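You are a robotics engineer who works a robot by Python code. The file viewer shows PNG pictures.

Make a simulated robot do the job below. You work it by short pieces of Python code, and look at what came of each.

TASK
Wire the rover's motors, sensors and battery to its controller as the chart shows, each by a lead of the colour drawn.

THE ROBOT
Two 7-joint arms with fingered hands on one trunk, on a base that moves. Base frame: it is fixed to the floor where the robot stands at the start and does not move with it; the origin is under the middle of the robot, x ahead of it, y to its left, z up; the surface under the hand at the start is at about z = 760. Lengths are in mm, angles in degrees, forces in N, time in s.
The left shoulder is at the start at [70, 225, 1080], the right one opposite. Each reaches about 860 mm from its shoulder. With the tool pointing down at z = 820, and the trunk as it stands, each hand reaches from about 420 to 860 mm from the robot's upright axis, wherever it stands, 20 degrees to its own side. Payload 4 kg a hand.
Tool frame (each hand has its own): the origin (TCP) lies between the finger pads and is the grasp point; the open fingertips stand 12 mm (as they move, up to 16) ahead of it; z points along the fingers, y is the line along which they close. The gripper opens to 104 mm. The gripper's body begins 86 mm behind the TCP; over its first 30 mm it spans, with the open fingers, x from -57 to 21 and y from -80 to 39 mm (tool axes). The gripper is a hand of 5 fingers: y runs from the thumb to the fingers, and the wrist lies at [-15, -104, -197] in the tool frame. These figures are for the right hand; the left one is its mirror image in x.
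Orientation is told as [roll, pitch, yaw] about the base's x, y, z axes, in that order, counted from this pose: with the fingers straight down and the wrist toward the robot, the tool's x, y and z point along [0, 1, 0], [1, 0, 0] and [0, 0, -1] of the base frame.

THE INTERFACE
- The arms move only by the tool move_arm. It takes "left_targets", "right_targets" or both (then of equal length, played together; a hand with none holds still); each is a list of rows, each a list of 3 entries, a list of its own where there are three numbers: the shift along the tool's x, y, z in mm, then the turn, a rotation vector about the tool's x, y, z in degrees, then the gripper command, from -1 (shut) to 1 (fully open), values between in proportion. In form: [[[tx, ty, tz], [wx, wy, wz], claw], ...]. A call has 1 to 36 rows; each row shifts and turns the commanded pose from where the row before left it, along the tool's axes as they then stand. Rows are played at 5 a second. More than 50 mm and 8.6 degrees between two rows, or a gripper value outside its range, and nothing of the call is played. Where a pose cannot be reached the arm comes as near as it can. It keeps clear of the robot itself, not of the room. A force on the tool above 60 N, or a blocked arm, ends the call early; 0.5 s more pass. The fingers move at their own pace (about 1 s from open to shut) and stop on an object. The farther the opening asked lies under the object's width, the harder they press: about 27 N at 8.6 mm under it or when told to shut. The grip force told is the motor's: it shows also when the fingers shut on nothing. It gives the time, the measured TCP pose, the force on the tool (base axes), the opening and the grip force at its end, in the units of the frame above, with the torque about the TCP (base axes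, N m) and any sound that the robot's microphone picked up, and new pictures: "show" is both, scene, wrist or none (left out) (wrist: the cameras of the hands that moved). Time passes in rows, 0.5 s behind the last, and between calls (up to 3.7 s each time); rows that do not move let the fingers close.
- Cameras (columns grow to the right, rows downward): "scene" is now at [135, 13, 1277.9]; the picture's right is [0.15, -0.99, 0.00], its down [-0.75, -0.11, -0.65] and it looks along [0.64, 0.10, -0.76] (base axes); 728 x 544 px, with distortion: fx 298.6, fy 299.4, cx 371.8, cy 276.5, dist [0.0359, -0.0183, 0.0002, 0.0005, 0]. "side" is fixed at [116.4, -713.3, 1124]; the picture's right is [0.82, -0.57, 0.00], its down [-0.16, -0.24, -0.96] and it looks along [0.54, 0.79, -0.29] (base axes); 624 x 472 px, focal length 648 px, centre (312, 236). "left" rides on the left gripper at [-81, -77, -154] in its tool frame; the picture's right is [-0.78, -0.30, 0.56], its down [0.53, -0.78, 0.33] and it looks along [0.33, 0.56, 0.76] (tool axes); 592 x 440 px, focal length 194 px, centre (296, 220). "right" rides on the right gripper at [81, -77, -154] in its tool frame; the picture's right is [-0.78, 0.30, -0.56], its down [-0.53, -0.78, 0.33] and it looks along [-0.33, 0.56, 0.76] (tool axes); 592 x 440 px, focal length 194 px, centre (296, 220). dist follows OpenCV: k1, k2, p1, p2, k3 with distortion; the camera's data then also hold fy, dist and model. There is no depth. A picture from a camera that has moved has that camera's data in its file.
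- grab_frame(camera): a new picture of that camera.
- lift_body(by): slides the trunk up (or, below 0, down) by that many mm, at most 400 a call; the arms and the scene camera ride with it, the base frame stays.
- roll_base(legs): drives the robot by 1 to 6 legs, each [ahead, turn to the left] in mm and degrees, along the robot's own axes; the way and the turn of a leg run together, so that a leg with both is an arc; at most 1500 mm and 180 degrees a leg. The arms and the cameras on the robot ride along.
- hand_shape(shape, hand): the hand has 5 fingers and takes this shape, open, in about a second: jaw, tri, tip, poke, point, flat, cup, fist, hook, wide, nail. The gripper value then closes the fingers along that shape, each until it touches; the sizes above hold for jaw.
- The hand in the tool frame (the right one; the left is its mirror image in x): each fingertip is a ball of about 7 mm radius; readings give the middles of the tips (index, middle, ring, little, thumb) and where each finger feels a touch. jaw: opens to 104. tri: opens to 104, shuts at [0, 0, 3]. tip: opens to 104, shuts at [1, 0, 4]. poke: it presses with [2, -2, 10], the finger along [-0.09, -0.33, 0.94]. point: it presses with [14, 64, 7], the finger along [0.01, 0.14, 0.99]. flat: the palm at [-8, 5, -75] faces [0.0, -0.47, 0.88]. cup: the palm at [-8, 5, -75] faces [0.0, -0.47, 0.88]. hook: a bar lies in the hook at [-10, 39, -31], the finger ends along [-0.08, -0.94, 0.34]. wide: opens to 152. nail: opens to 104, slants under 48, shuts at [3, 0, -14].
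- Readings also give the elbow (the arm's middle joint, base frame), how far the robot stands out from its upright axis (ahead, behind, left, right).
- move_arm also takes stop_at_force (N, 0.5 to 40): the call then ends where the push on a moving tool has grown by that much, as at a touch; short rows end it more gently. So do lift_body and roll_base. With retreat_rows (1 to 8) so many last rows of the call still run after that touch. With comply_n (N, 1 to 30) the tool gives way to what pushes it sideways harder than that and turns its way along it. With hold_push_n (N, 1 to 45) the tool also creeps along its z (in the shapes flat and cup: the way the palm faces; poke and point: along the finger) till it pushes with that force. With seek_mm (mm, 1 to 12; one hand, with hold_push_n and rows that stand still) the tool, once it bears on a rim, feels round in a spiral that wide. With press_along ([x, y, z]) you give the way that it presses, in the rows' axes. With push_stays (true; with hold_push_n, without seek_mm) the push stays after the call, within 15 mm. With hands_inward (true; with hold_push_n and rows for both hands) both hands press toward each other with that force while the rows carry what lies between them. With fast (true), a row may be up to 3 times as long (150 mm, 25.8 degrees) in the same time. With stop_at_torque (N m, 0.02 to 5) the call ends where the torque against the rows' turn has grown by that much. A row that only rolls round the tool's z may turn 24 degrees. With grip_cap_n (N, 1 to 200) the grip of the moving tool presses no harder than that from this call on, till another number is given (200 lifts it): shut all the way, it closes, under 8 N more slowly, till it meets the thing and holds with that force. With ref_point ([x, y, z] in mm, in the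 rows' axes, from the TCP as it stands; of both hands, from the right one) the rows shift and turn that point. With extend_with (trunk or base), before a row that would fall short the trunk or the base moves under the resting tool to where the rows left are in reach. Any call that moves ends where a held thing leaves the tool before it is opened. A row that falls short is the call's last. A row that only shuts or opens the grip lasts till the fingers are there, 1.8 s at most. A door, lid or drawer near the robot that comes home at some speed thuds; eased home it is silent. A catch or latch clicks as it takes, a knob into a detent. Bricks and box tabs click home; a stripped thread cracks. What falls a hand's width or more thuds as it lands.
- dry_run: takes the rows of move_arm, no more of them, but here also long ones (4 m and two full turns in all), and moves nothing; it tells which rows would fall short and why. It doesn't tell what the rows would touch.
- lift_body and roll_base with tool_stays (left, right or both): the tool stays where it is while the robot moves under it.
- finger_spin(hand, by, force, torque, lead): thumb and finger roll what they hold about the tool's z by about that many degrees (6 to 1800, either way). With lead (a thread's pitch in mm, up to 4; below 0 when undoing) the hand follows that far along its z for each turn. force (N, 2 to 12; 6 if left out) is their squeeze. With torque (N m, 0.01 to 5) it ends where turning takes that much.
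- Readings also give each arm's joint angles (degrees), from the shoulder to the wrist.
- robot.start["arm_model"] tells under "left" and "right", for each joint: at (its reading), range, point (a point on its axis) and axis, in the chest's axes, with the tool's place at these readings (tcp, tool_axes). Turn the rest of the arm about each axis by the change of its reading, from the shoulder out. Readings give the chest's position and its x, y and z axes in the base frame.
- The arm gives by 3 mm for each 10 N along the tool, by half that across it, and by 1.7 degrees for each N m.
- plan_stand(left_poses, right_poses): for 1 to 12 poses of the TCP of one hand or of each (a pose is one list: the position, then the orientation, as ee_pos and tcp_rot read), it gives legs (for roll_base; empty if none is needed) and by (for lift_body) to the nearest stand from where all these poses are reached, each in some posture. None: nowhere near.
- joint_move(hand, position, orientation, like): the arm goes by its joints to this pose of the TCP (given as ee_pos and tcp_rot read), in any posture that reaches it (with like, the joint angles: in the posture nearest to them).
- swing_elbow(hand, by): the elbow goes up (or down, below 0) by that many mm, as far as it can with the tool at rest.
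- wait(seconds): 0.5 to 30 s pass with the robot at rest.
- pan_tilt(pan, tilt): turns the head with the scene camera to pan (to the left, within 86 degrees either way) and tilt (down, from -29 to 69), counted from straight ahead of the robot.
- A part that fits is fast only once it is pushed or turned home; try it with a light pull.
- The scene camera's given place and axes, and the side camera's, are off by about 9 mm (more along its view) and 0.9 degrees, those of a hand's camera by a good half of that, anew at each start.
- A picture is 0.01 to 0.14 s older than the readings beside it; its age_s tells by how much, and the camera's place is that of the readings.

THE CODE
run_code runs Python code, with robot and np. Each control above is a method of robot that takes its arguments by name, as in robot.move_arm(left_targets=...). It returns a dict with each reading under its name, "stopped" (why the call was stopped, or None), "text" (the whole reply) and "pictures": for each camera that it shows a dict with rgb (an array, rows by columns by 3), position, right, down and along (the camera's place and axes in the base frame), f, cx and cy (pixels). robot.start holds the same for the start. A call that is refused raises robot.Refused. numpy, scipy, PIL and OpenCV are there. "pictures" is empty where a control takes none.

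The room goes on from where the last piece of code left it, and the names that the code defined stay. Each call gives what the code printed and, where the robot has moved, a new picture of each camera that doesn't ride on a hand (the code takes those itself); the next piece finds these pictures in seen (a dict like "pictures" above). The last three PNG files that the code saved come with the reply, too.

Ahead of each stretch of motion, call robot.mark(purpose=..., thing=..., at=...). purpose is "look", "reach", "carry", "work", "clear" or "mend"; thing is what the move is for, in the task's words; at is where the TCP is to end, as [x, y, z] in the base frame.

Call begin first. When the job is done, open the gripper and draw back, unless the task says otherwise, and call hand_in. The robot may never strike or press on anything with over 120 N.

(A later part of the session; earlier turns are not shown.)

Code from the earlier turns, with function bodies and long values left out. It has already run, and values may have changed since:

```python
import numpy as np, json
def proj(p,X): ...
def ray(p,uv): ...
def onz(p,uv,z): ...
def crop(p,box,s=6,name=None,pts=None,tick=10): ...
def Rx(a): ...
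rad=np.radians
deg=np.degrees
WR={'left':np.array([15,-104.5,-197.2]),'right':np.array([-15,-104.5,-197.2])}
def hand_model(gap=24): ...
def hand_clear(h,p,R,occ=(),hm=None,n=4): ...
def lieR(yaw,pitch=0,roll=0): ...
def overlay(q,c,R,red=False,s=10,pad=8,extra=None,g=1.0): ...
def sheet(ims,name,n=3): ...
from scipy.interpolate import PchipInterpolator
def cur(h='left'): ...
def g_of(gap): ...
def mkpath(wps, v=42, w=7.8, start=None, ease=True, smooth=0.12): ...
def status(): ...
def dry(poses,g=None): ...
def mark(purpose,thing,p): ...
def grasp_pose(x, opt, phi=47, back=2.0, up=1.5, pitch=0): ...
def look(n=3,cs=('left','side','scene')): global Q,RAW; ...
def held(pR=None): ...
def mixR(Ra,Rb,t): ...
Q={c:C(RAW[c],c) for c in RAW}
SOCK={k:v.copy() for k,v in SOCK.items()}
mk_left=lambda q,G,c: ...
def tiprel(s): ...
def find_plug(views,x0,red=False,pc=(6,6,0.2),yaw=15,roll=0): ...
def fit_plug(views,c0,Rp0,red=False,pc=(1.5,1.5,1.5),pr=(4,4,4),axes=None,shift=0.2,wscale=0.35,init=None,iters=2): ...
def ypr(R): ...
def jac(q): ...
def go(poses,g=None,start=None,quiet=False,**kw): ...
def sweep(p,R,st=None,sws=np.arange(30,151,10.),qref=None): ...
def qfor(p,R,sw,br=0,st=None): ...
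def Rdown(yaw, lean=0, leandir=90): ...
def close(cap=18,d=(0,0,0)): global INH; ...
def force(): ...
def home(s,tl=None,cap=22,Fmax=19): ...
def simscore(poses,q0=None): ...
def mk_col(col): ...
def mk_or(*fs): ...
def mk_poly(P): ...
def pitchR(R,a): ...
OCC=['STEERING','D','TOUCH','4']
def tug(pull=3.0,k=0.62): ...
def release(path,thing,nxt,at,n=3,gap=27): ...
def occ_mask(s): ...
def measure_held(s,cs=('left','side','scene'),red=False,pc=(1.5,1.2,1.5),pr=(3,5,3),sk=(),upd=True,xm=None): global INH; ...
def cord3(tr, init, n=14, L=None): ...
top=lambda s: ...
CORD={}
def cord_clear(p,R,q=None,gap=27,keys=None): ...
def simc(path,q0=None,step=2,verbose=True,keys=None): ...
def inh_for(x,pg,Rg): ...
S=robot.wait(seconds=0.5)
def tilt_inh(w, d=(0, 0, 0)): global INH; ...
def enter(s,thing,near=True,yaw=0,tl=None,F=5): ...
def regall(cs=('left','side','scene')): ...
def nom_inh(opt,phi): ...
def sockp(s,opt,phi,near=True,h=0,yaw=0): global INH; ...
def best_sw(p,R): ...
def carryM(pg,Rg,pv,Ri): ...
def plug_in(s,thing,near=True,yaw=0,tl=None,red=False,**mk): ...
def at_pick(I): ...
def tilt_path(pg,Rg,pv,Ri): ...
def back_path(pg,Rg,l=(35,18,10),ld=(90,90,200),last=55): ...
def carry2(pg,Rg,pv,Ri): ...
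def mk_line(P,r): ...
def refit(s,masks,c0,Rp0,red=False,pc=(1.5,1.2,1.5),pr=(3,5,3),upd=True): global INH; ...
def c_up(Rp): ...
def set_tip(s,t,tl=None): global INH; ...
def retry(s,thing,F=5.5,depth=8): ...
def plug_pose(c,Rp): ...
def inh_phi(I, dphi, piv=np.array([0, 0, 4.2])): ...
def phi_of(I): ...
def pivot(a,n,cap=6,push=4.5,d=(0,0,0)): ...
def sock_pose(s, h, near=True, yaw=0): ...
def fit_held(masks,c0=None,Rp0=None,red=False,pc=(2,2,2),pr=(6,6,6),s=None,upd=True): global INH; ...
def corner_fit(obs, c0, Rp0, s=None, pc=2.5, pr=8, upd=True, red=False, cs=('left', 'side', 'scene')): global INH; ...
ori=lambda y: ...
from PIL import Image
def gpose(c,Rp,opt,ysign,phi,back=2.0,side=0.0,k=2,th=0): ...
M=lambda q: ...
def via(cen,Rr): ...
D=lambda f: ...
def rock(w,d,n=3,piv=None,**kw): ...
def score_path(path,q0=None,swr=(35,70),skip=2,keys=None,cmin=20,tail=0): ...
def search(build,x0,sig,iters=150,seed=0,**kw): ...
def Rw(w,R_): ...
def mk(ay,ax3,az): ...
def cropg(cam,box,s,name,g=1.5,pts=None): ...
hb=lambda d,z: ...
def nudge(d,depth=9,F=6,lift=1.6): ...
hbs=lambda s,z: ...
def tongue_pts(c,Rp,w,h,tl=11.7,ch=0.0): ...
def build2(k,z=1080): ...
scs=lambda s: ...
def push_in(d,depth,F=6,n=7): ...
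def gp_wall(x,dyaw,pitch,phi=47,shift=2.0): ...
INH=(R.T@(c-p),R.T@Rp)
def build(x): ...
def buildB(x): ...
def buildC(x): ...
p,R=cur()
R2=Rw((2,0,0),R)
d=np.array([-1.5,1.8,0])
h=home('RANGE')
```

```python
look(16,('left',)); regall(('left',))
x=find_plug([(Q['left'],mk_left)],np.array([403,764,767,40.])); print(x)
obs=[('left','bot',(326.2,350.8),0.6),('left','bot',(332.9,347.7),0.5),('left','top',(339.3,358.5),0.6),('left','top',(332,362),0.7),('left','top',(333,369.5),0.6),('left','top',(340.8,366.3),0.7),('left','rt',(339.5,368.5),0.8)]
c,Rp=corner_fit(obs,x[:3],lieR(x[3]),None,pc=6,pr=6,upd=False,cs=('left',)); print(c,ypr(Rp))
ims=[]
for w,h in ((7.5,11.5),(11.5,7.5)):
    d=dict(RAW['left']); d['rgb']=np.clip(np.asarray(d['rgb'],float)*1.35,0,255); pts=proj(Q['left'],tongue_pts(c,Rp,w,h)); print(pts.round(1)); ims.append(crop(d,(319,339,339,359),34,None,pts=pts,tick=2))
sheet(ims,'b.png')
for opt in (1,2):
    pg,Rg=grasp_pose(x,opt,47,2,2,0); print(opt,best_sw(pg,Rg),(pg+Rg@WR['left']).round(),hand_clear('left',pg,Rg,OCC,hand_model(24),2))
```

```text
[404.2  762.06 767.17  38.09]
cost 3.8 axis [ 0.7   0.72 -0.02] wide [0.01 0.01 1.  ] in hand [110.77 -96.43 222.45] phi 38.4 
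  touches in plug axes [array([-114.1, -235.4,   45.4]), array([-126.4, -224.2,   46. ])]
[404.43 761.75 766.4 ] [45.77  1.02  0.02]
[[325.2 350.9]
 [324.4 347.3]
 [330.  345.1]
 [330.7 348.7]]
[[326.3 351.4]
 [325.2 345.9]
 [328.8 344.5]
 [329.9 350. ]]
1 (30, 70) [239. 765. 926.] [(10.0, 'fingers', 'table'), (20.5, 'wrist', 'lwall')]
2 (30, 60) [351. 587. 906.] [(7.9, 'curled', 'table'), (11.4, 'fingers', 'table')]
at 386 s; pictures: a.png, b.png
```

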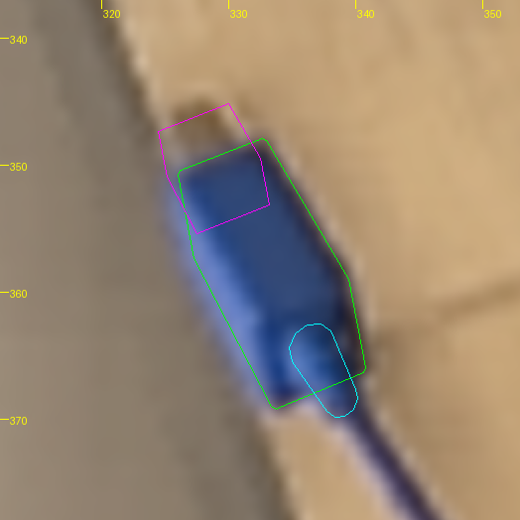

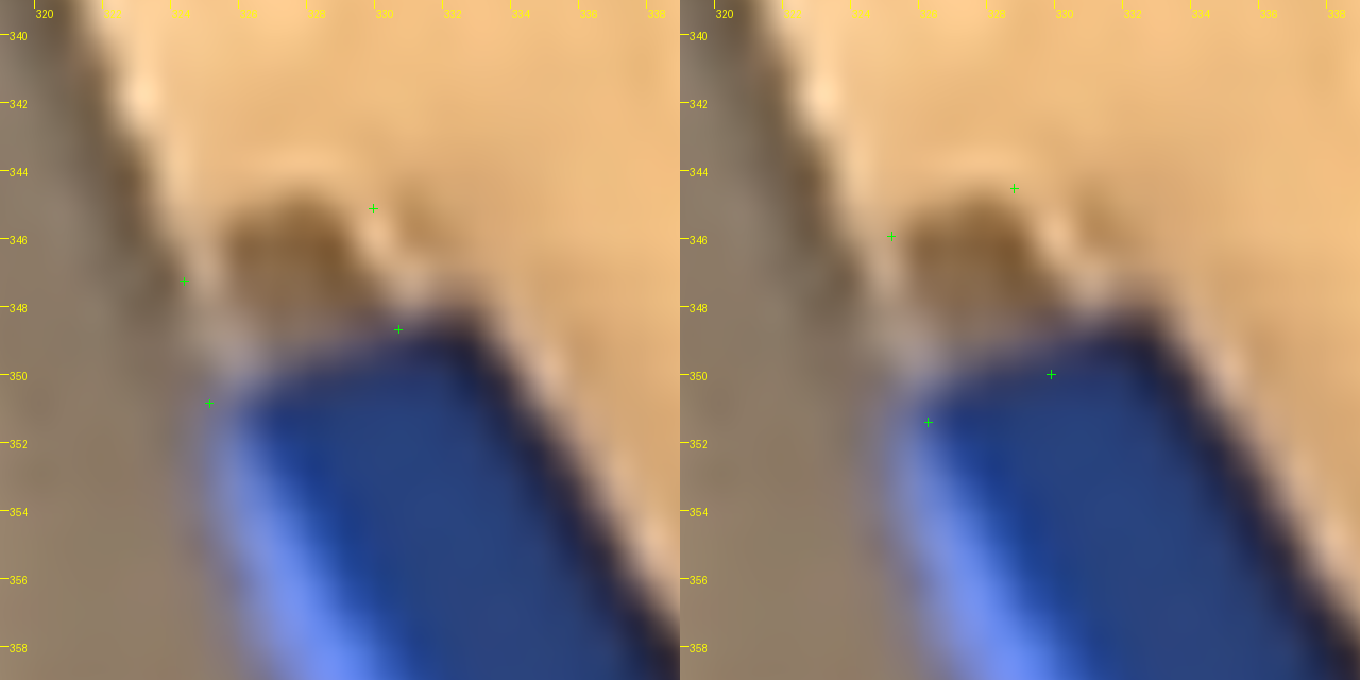

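```python
crop(RAW['left'],(240,290,400,440),5,'a.png',tick=10)
A_=SOCK['RANGE'][:2]; B_=np.array([312,655.]); dd=(B_-A_)/np.linalg.norm(B_-A_); nn=np.array([-dd[1],dd[0],0]); cp=np.array(Q['left']['position'])
pts=[]
for uv in ((260,303),(263,322),(272,345),(285,368),(300,388),(318,408),(340,427),(360,438),(376,439)):
    r_=ray(Q['left'],uv); t=((SOCK['RANGE']-cp)@nn)/(r_@nn); pts.append(cp+t*r_)
print(np.round(pts))
CORD['1']=PchipInterpolator(np.arange(len(pts)+5),np.array([top('RANGE'),(478,520,862)]+pts+[(330,690,762),(368,735,762),(388,747,767)]))(np.linspace(0,len(pts)+4,80)); print(np.linalg.norm(np.diff(CORD['1'],axis=0),axis=1).sum())
xg=np.array([404.3,762,767,42.])
for opt,phi in ((2,47),(2,55),(1,47)):
    pg,Rg=grasp_pose(xg,opt,phi,2,2,0); print(opt,phi,best_sw(pg,Rg),(pg+Rg@WR['left']).round(),hand_clear('left',pg,Rg,OCC,hand_model(24),2),cord_clear(pg,Rg,qfor(pg,Rg,45),24)[:2],qfor(pg,Rg,45).round())
    INHs=INH; INH=(Rg.T@(xg[:3]-pg),Rg.T@lieR(xg[3],0,90)); ps,Rs=sock_pose('1',0,True,-90); print('   insert',Rs[:,2],Rs[:,1],best_sw(ps,Rs),hand_clear('left',ps,Rs,OCC,hand_model(14),2),cord_clear(ps,Rs,qfor(ps,Rs,50),14,keys=['2','3','B','D','4'])[:3],qfor(ps,Rs,50).round()); INH=INHs
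```

```text
[[461. 533. 861.]
 [447. 544. 862.]
 [429. 559. 859.]
 [410. 575. 852.]
 [391. 590. 843.]
 [371. 606. 830.]
 [350. 624. 813.]
 [334. 637. 795.]
 [326. 643. 778.]]
385.5522620819728
2 47 (30, 60) [363. 584. 905.] [(7.7, 'curled', 'table'), (11.2, 'fingers', 'table')] [(7, '1', 'curled'), (71, '3', 'wrist')] [-42.  21.  42.  94. -15. -73. 154.]
   insert [ 0.73 -0.   -0.68] [-0. -1.  0.] (30, 130) [(9.1, 'tips', 'ctl'), (10.2, 'fingers', 'plug2')] [(-5, '3', 'fingers'), (15, '2', 'curled'), (55, 'D', 'tips')] [ -46.   29.   34.  114.   88.  -40. -117.]
2 55 (30, 70) [378. 598. 925.] [(12.1, 'fingers', 'table'), (16.7, 'curled', 'table')] [(15, '1', 'curled'), (68, '3', 'wrist')] [-42.  24.  44.  94.  -6. -78. 146.]
   insert [ 0.82  0.   -0.57] [ 0. -1.  0.] (30, 130) [(9.1, 'tips', 'ctl'), (10.5, 'fingers', 'plug2')] [(-4, '3', 'fingers'), (19, '2', 'curled'), (55, 'D', 'tips')] [ -47.   26.   33.  113.   97.  -34. -133.]
1 47 (30, 70) [239. 754. 926.] [(9.8, 'fingers', 'table'), (31.8, 'wrist', 'lwall')] [(15, '1', 'fingers'), (142, '3', 'palm')] [ -45.   19.   69.   72.  106.  -52. -138.]
   insert [-0.73  0.   -0.68] [-0. -1. -0.] (60, 130) [(-1.4, 'curled', 'plugB'), (9.1, 'tips', 'ctl')] [(-6, 'D', 'fingers'), (-4, 'B', 'flange'), (9, '3', 'fingers')] [  24.   50.  -15.   44.   97. -114.  -69.]
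at 386 s; pictures: a.png
```

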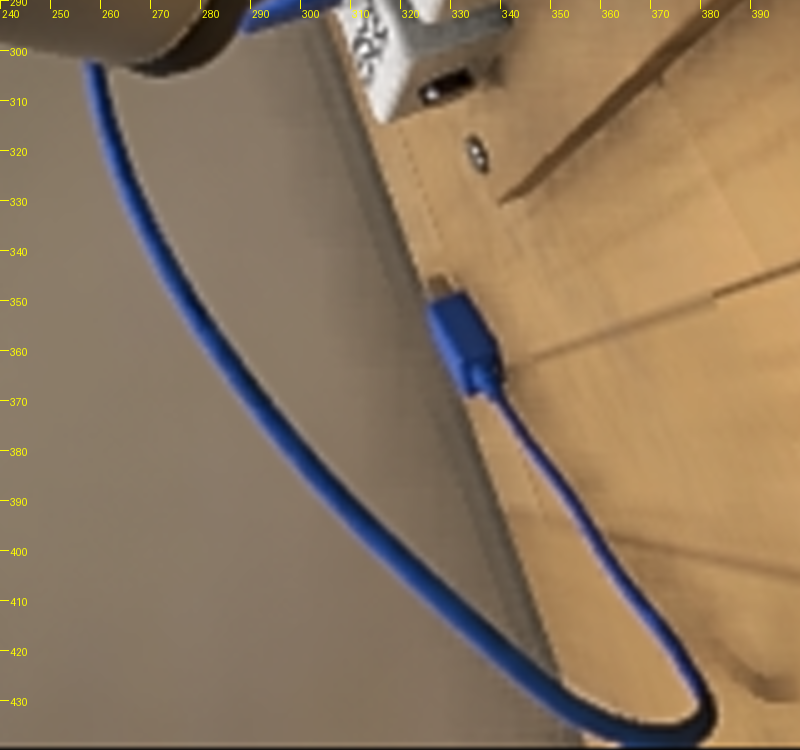

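```python
p,R=cur(); pg,Rg=grasp_pose(xg,2,50,2,2,0)
def build(x): return mkpath([(p+[3,-12,22],R),(p+[6,-10,75],Rw(np.array([-10,0,10])+x[0:3],R)),(np.array([470,620,935])+x[3:6],Rw(x[6:9],Rdown(62,30,250))),(np.array([420,735,880])+x[9:12],Rw(x[12:15],Rdown(112,36,230))),(pg+[-2,-4,55],Rg)],start=(p,R),v=34,w=7.7)
print(score_path(build(np.zeros(15)),swr=(35,55),skip=4,cmin=18))
x=search(build,np.zeros(15),[4,4,4,12,15,8,8,8,8,10,10,10,6,6,6],iters=70,swr=(35,55),skip=4,cmin=18,seed=1)
path=build(x); qs=simc(path,step=2)
```

```text
(np.float64(42.05466462699929), {'n': 22, 'jm': 9, 'sw': -1, 'room': 56, 'body': 28, 'cord': 28, 'hand': 60.3, 'dq': 8})
(np.float64(28.745470728711492), {'n': 23, 'jm': 11, 'sw': 24, 'room': 37, 'body': 39, 'cord': 36, 'hand': 34.8, 'dq': 9}) [  8.  -3.   0. -26. -36.  21.  23.  -8.   7. -51.  16. -30.  13.  -3.   5.]
n=23 room 36@5 body 39 joint 11(j4)@6 hand (1.6, 'tips', 'plugRANGE')@0 max dq 9 end sw 24 [-32.  12.  58. 104. -17. -78. 129.]
cords (-3, '3', 'tips') @ 1
  0 [488. 502. 834.] sw 53 [-39.  39.   8. 124. -25. -83.  29.] (1.6, 'tips', 'plugRANGE') (-2, '3', 'fingers')
  2 [492. 504. 896.] sw 47 [-33.  38.  13. 131. -22. -97.  27.] (40.9, 'wrist', 'chart') (20, '3', 'tips')
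  4 [488. 512. 919.] sw 43 [-34.  34.  14. 133. -34. -98.  36.] (34.8, 'wrist', 'chart') (36, '3', 'tips')
  6 [479. 527. 937.] sw 40 [-36.  30.  15. 133. -44. -98.  47.] (35.5, 'wrist', 'chart') (47, '3', 'tips')
  8 [466. 546. 949.] sw 38 [-37.  26.  16. 133. -53. -98.  60.] (42.4, 'wrist', 'chart') (56, '3', 'tips')
  10 [452. 570. 955.] sw 35 [-38.  22.  18. 130. -61. -98.  73.] (54.3, 'wrist', 'chart') (66, '3', 'tips')
  12 [436. 601. 952.] sw 32 [-39.  18.  23. 127. -62. -97.  87.] (77.3, 'wrist', 'chart') (72, '1', 'tips')
  14 [408. 660. 922.] sw 33 [-41.  14.  33. 122. -55. -91. 105.] (107.8, 'tips', 'plugEDGE') (75, '1', 'fingers')
  16 [381. 722. 880.] sw 34 [-42.  10.  42. 112. -48. -82. 121.] (93.2, 'tips', 'lwall') (59, '1', 'flange')
  18 [369. 752. 849.] sw 31 [-38.   9.  48. 106. -42. -77. 131.] (63.5, 'tips', 'lwall') (46, '1', 'flange')
  20 [380. 754. 834.] sw 27 [-35.  10.  54. 106. -27. -77. 130.] (60.4, 'tips', 'lwall') (52, '1', 'flange')
  22 [399. 755. 827.] sw 24 [-32.  12.  58. 104. -17. -78. 129.] (60.3, 'tips', 'lwall') (53, '1', 'tips')
  22 [399. 755. 827.] sw 24 [-32.  12.  58. 104. -17. -78. 129.] (60.3, 'tips', 'lwall') (53, '1', 'tips')
at 386 s; pictures: none, as the robot has not moved
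```

```python
sweep(pg,Rg,sws=np.arange(-20,41,10.))
x=np.zeros(15); x[6]=8; x[12]=5; x[0]=3
path=build(x); qs=simc(path,verbose=False)
mark('clear','blue lead plug in RANGE',path[2][0])
go([(p+[0.5,-0.8,-3],R),(p+[1,-1.5,-6.5],R)],quiet=True); print(force())
p1,R1=cur(); go([(p1+[0,0,1.5],R1),(p1+[0,0,2.5],R1)]+path[:3],g_of(24),quiet=True); print(S['stopped'],force())
if not S['stopped']:
    mark('reach','blue lead, free plug for socket 1',path[-1][0]); go(path[3:],g_of(23))
look(5); regall()
Image.fromarray(np.clip(RAW['left']['rgb'],0,255).astype(np.uint8)).resize((1184,880),Image.BICUBIC).save('b.png')
x=find_plug([(Q['left'],mk_left)],xg,roll=90); print(x)
sheet([overlay(Q['left'],x[:3],lieR(x[3],0,r_),False,pad=12,g=1.5) for r_ in (0,90)],'a.png')
```

```text
sw -20 room 66 body 20 [ -1.   0.  82.  94. -35. -55. 102.] [145.  55. -78.]
  sw -10 room 94 body 23 [ -8.   2.  75.  94. -32. -59. 110.] [148.  59. -70.]
  sw 0 room 103 body 29 [-15.   4.  69.  94. -29. -63. 117.] [151.  63. -63.]
  sw 10 room 103 body 36 [-22.   7.  62.  94. -26. -66. 125.] [154.  66. -55.]
  sw 20 room 103 body 44 [-28.  11.  56.  94. -22. -70. 132.] [158.  70. -48.]
  sw 30 room 103 body 54 [-34.  15.  51.  94. -18. -72. 140.] [162.  72. -40.]
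  sw 40 room 103 body 65 [-39.  20.  45.  94. -14. -74. 147.] [166.  74. -33.]
n=22 room 53@1 body 32 joint 10(j4)@5 hand (1.6, 'tips', 'plugRANGE')@0 max dq 7 end sw 5 [-19.   5.  68. 104. -24. -72. 114.]
cords (-2, '3', 'fingers') @ 0
[ 1.93 -1.36  7.3 ]
None [-0.38 -0.44 -0.6 ]
t 392.2 stop: None | p [399.45 755.78 826.2 ] F [ 1.33  0.44 -0.3 ] Tq [-0.02  0.03  0.03] gap 23.5 gf 0.1 
  q [-24.0, 7.7, 63.7, 104.3, -22.0, -74.9, 120.1] sw 12 arm clear 138 chest z 1238.4 tips [-0.9, 19.3, 4.7] [-0.4, -18.8, 2.9]
   left joints allow a turn about the tool's z of : [90.0, -170.0]
  err [ 0.21  0.54 -0.33] [ 0.14 -0.01  0.29]
no sockets
no sockets
[412.37 767.43 767.01  46.41]
at 392 s; pictures: scene, side, b.png, a.png
```

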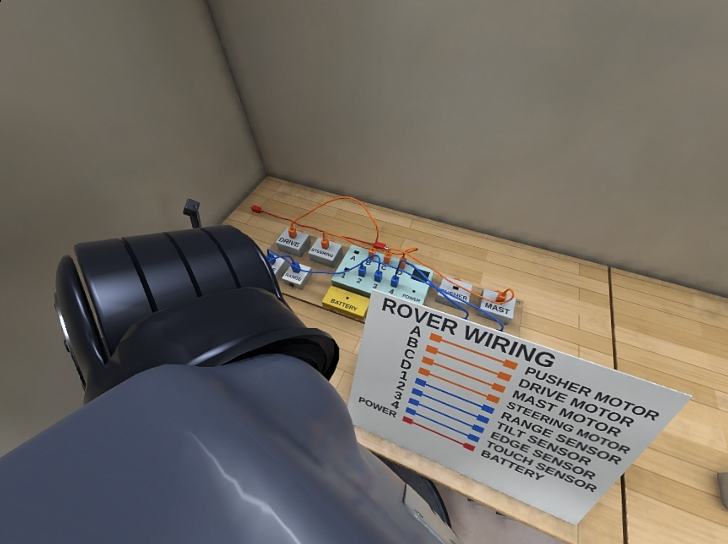

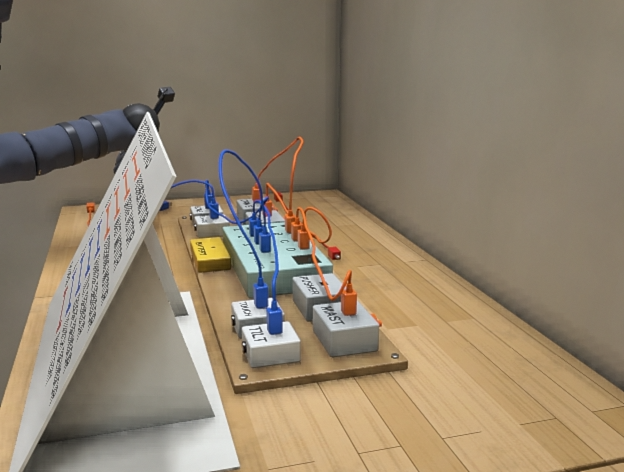

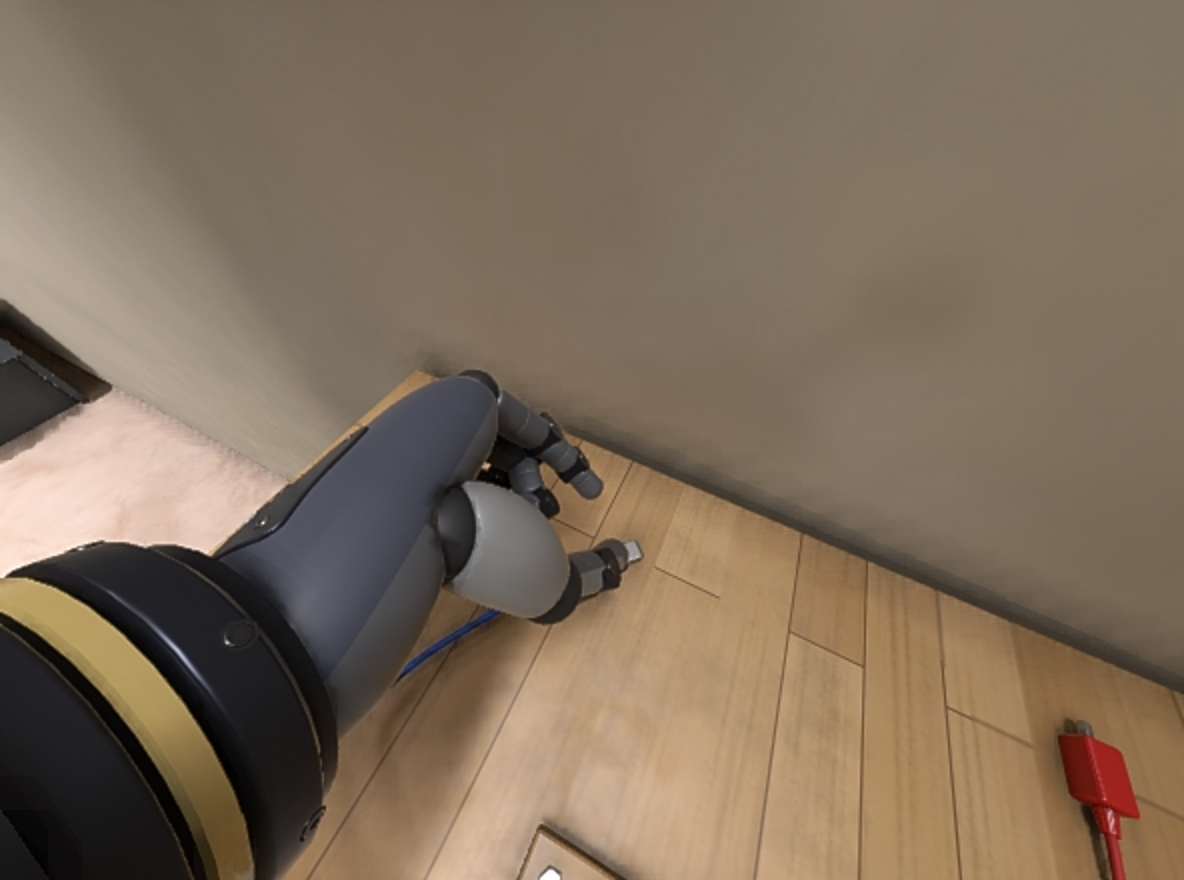

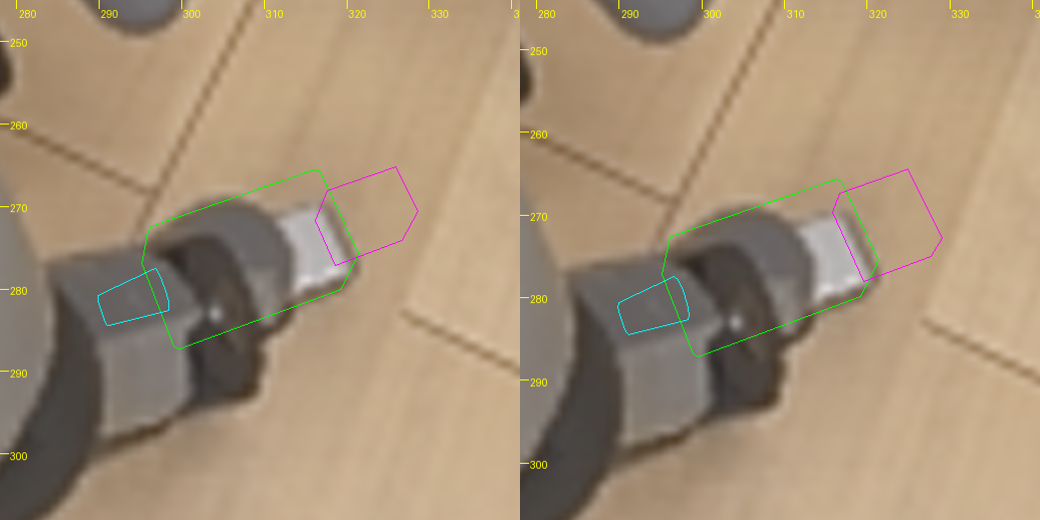

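```python
cropg('left',(304,262,328,286),30,'a.png',1.2)
P1=onz(Q['left'],(317.6,268.8),770.7); P2=onz(Q['left'],(321.2,277.8),770.7); print(P1,P2,np.linalg.norm(P1-P2),deg(np.arctan2(*(P1-P2)[1::-1]))-90)
print(onz(Q['left'],(311.5,271.3),770.7),onz(Q['left'],(313.5,280.7),770.7))
for uv in ((248,307),(225,320),(201,337)): print(onz(Q['left'],uv,762.5).round())
cropg('side',(150,192,180,218),24,'b.png',1.3)
```

```text
[419.46 780.23 770.7 ] [427.58 771.53 770.7 ] 11.896108890171535 43.00782322233451
[413.87 773.74 770.7 ] [420.51 763.99 770.7 ]
[366. 706. 762.]
[351. 685. 762.]
[340. 662. 762.]
at 392 s; pictures: a.png, b.png
```

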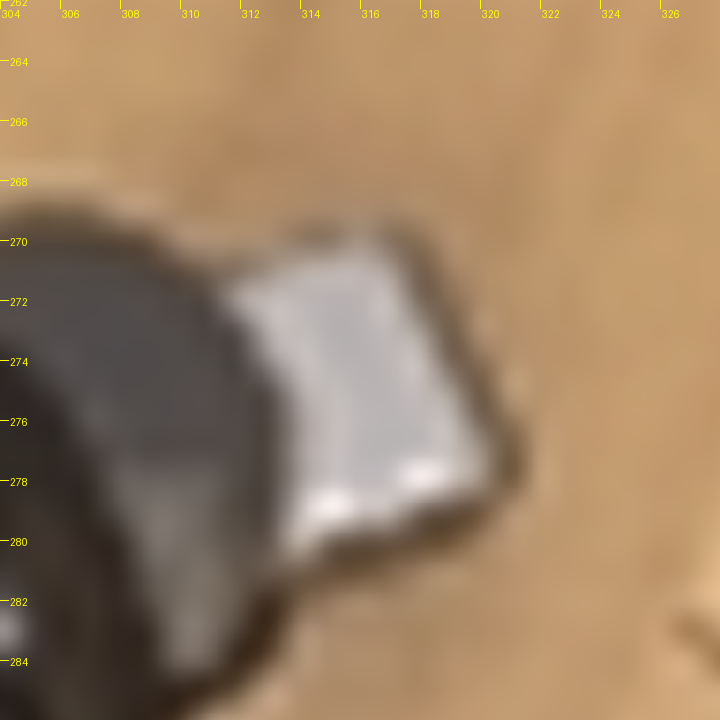

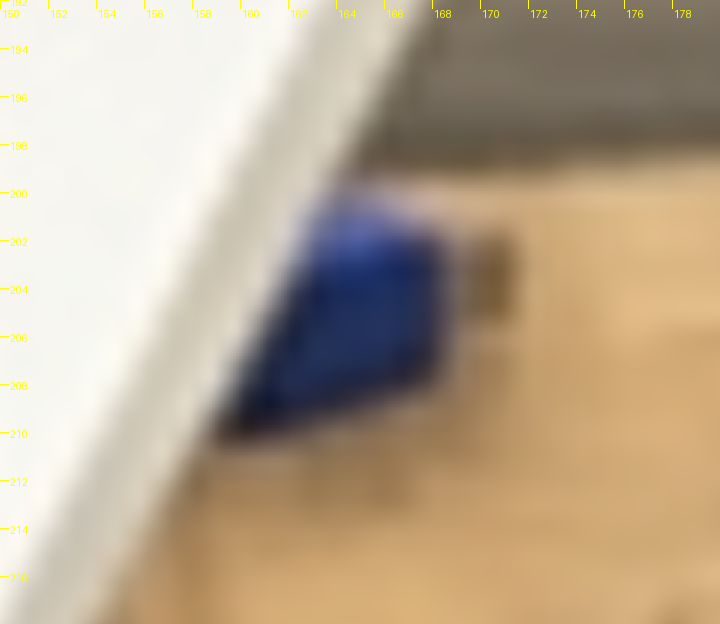

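```python
x=np.array([405.5,758,767,45.]); pg,Rg=grasp_pose(x,2,50,2,1.5,0); print(hand_clear('left',pg,Rg,OCC,hand_model(23),3))
mark('reach','blue lead, free plug for socket 1',pg)
go(mkpath([(pg+[0,0,26],Rg),(pg+[0,0,12],Rg)],v=16,w=6),g_of(23),quiet=True); print(cur()[0],force())
def tipsrel(xl,roll=0):
    p,R=cur(); return [((p+R@np.array(t)-xl[:3])@lieR(xl[3])).round(1) for t in (S['left_fingertips'][0],S['left_fingertips'][4])]
look(4); xl=find_plug([(Q['left'],mk_left)],x,pc=(3,3,0.2),yaw=4,roll=90); print(xl,tipsrel(xl))
sheet([overlay(Q['left'],xl[:3],lieR(xl[3],0,90),False,pad=22,s=8,g=1.3)],'a.png')
```

```text
[(10.6, 'curled', 'table'), (11.1, 'fingers', 'table'), (33.1, 'palm', 'table')]
[400.87 754.99 783.  ] [-0.54  0.35  0.4 ]
[404.62 757.12 767.01  45.84] [array([-0.1, 20.4, 13. ]), array([ -2.4, -17.6,  14. ])]
at 393 s; pictures: scene, side, a.png
```

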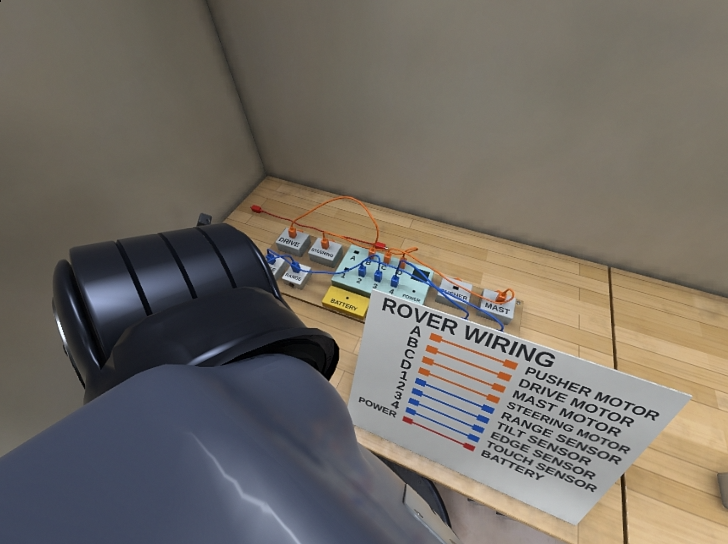

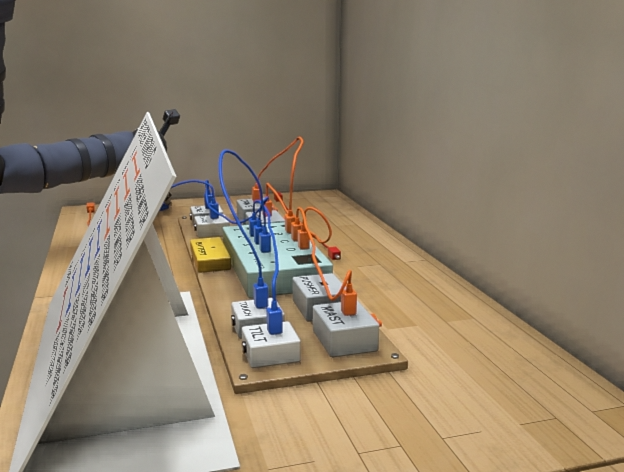

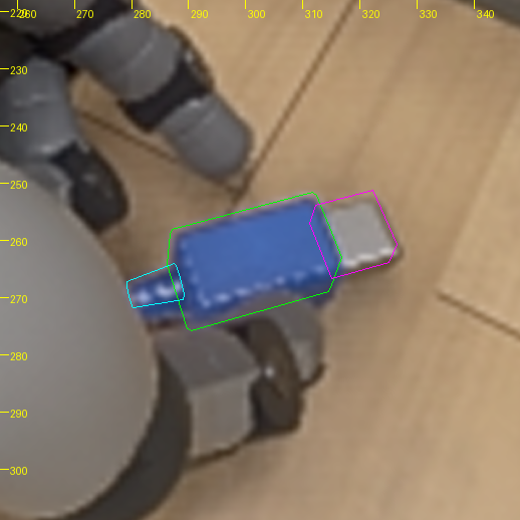

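```python
d=lieR(xl[3])@np.array([-1.3,-1.3,0]); push_in(d[:2],11.5,F=2.5,n=5)
look(3); xl=find_plug([(Q['left'],mk_left)],xl,pc=(3,3,0.2),yaw=3,roll=90); tt=tipsrel(xl); print(xl,tt)
if abs(tt[0][1]+tt[1][1])<6 and (tt[0][2]+tt[1][2])/2<4.5:
    PICK=(np.r_[xl[:2],767.5,xl[3]],2,pg,Rg); close(18,(0,0,0.3 if force()[2]>1 else -0.5))
    INH=(INH[0],INH[1]@Rx(np.array(rad(90))))
    look(3); c0_,Rp0_=held(); c,Rp=fit_plug([(Q['left'],mk_left)],c0_,Rp0_,False,pc=(1.5,1.5,1.0),pr=(4,4,4)); p,R=cur(); INH=(R.T@(c-p),R.T@Rp); print(INH[0],phi_of(INH),ypr(Rp))
    print([((p+R@np.array(t)-c)@Rp).round(1) for t in S['left_touch'] if t is not None])
    sheet([overlay(Q['left'],c,Rp,False,pad=22,s=8,g=1.3)],'a.png')
```

```text
t 394.6 stop: None | p [401.85 751.73 772.8 ] F [0.41 0.03 0.2 ] Tq [-0.02 -0.02  0.02] gap 23.5 gf 0.0 
  q [-20.4, 7.0, 61.3, 94.7, -28.1, -69.7, 127.0] sw 9 arm clear 104 chest z 1238.1 tips [-0.9, 19.3, 4.7] [-0.4, -18.8, 2.9]
   left joints allow a turn about the tool's z of : [140.0, -160.0]
  err [ 0.96 -1.42  1.3 ] [0. 0. 0.]
[404.06 757.28 767.05  46.19] [array([-1.3, 17. ,  2.8]), array([ -3.9, -21.1,   3.7])]
t 396.3 stop: None | p [401.92 751.54 772.6 ] F [-0.25 -0.51  0.1 ] Tq [-0.    0.01  0.  ] gap 8.5 gf 17.6 
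  q [-20.4, 7.0, 61.3, 94.7, -28.1, -69.7, 127.0] sw 9 arm clear 104 chest z 1238.1 tips [-0.7, 11.1, 3.7] [-0.1, -13.4, 3.6]
   left_mean force : [0.24, 0.11, 0.65]
   left_touch : [[-1.4, 8.4, 3.8], None, None, None, [0.2, -9.3, 2.4]]
   right_mean force : [0.15, 0.05, 0.11]
   left joints allow a turn about the tool's z of : [140.0, -160.0]
  err [ 0.06 -0.19  0.3 ] [-0.07 -0.07  0.2 ]
in hand [-1.63 -1.3   6.72]
[-1.91 -0.01  4.23] -51.050441538332684 [42.72 -0.95 91.61]
[array([-1. , -0.2, -8.4]), array([-2.4,  0.3,  9.4])]
at 396 s; pictures: scene, side, a.png
```

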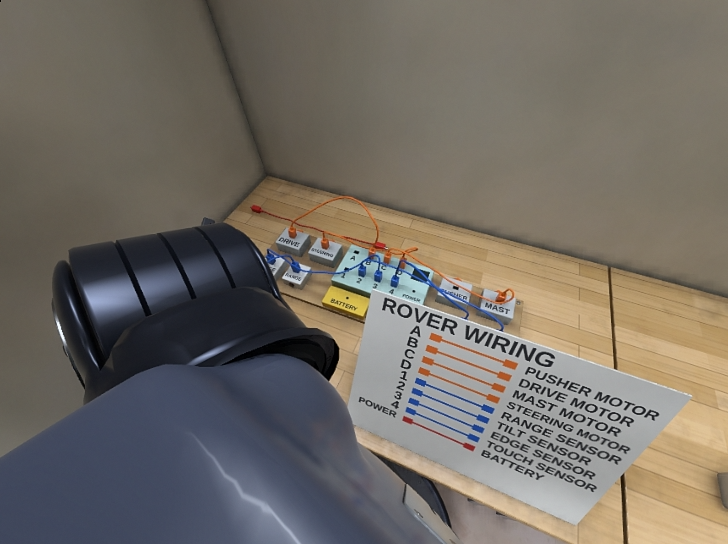

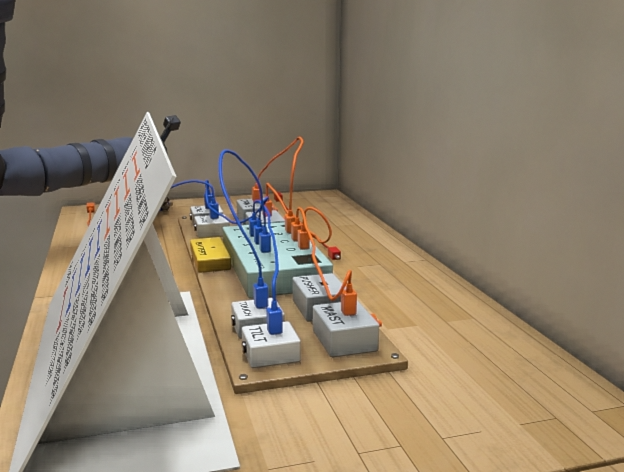

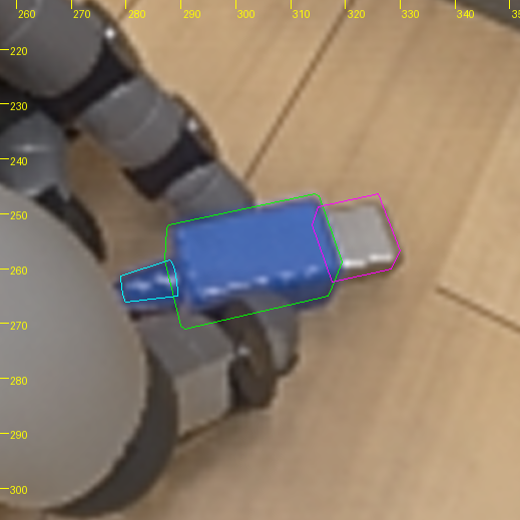

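```python
p,R=cur(); pv,Ri=sock_pose('1',24,True,-90); print(pv,Ri[:,1],Ri[:,2])
def build(x): return mkpath([(p+[0,-4,50],R),(np.array([465,665,930])+x[0:3],Rw(x[3:6],Rdown(85,30,215))),(np.array([525,535,1000])+x[6:9],Rw(x[9:12],Rdown(10,25,200))),(np.array([528,430,945])+x[12:15],Rw(x[15:18],Rdown(-60,35,185))),(pv+[4,0,36],Ri),(pv,Ri)],v=34,w=7.7)
K=['2','4','B','D','3']; print(score_path(build(np.zeros(18)),swr=(40,60),skip=2,tail=3,keys=K))
x=search(build,np.zeros(18),[12,12,10,8,8,8,10,12,10,8,8,8,8,8,8,8,8,8],iters=90,swr=(40,60),skip=2,tail=3,keys=K,seed=2)
path=build(x); qs=simc(path,step=3,keys=K)
```

```text
[525.7  393.62 854.04] [ 0.03 -1.    0.04] [ 0.78 -0.   -0.63]
(np.float64(129.5582518487802), {'n': 33, 'jm': -31, 'sw': 87, 'room': 122, 'body': 36, 'cord': 61, 'hand': 74.0, 'dq': 8})
(32.0, {'n': 32, 'jm': 11, 'sw': 54, 'room': 122, 'body': 34, 'cord': 46, 'hand': 58.9, 'dq': 9}) [  4.  35.  12.   5.  -6.  -7.  -9.  32.   9.  -1. -31.  -1. -31.  -3. -29.  -5. -16. -10.]
n=32 room 122@0 body 35 joint 11(j1)@14 hand (13.1, 'tips', 'plug2')@31 max dq 9 end sw 54 [-50.  30.  35. 117. -85.  33.  59.]
cords (1, '3', 'tips') @ 31
  0 [402. 750. 793.] sw 9 [-21.   7.  62.  98. -27. -73. 125.] (32.6, 'curled', 'table') (68, '3', 'wrist')
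  3 [412. 738. 867.] sw 18 [-29.   8.  61. 112. -22. -74. 113.] (75.3, 'tips', 'lwall') (118, '3', 'flange')
  6 [448. 718. 916.] sw 30 [-39.  12.  58. 119. -17. -68. 102.] (93.7, 'tips', 'lwall') (127, '3', 'tips')
  9 [476. 691. 952.] sw 41 [-49.  15.  56. 124. -15. -56.  95.] (116.9, 'curled', 'lwall') (120, '3', 'tips')
  12 [498. 645. 984.] sw 46 [-54.  13.  54. 127. -25. -38.  94.] (133.0, 'tips', 'plugEDGE') (113, '3', 'tips')
  15 [ 513.  591. 1006.] sw 47 [-55.  11.  54. 127. -37. -17.  92.] (147.0, 'tips', 'plugEDGE') (114, '3', 'tips')
  18 [ 514.  544. 1005.] sw 43 [-52.   7.  57. 125. -47.   7.  86.] (148.0, 'tips', 'plugRANGE') (107, '3', 'tips')
  21 [507. 499. 978.] sw 41 [-50.   7.  57. 121. -51.  27.  74.] (119.6, 'tips', 'plugRANGE') (86, '3', 'tips')
  24 [500. 457. 941.] sw 44 [-50.  12.  54. 118. -56.  40.  62.] (93.7, 'tips', 'plugRANGE') (68, '3', 'tips')
  27 [501. 418. 911.] sw 49 [-53.  20.  48. 119. -67.  42.  58.] (76.0, 'tips', 'plug2') (53, '3', 'tips')
  30 [528. 394. 872.] sw 56 [-52.  31.  37. 119. -86.  33.  63.] (23.4, 'tips', 'plug2') (14, '3', 'tips')
  31 [526. 394. 854.] sw 54 [-50.  30.  35. 117. -85.  33.  59.] (13.1, 'tips', 'plug2') (1, '3', 'tips')
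at 396 s; pictures: none, as the robot has not moved
```

```python
dry(path); mark('carry','blue lead, free plug for socket 1',pv)
go(path[:-2],grip_cap_n=20)
look(1)
for k in ('scene','side','left'):
    Image.fromarray(np.clip(RAW[k]['rgb'],0,255).astype(np.uint8)).resize((RAW[k]['rgb'].shape[1]*2,RAW[k]['rgb'].shape[0]*2),Image.BICUBIC).save(k+'_now.png')
```

```text
every row is in reach
t 402.8 stop: None | p [528.43 395.27 895.4 ] F [-0.63 -0.    0.1 ] Tq [0.01 0.   0.03] gap 8.4 gf 19.8 
  q [-51.4, 29.7, 41.3, 121.1, -85.3, 36.9, 66.1] sw 53 arm clear 193 chest z 1237.9 tips [-0.7, 11.1, 3.7] [-0.1, -13.4, 3.6]
   left_touch : [[-0.9, 7.2, 3.6], None, None, None, [-0.2, -8.6, 3.2]]
   left joints allow a turn about the tool's z of : [160.0, -110.0]
  err [0.04 0.78 0.35] [ 0.08  0.17 -0.1 ]
at 403 s; pictures: scene, side, scene_now.png, side_now.png, left_now.png
```

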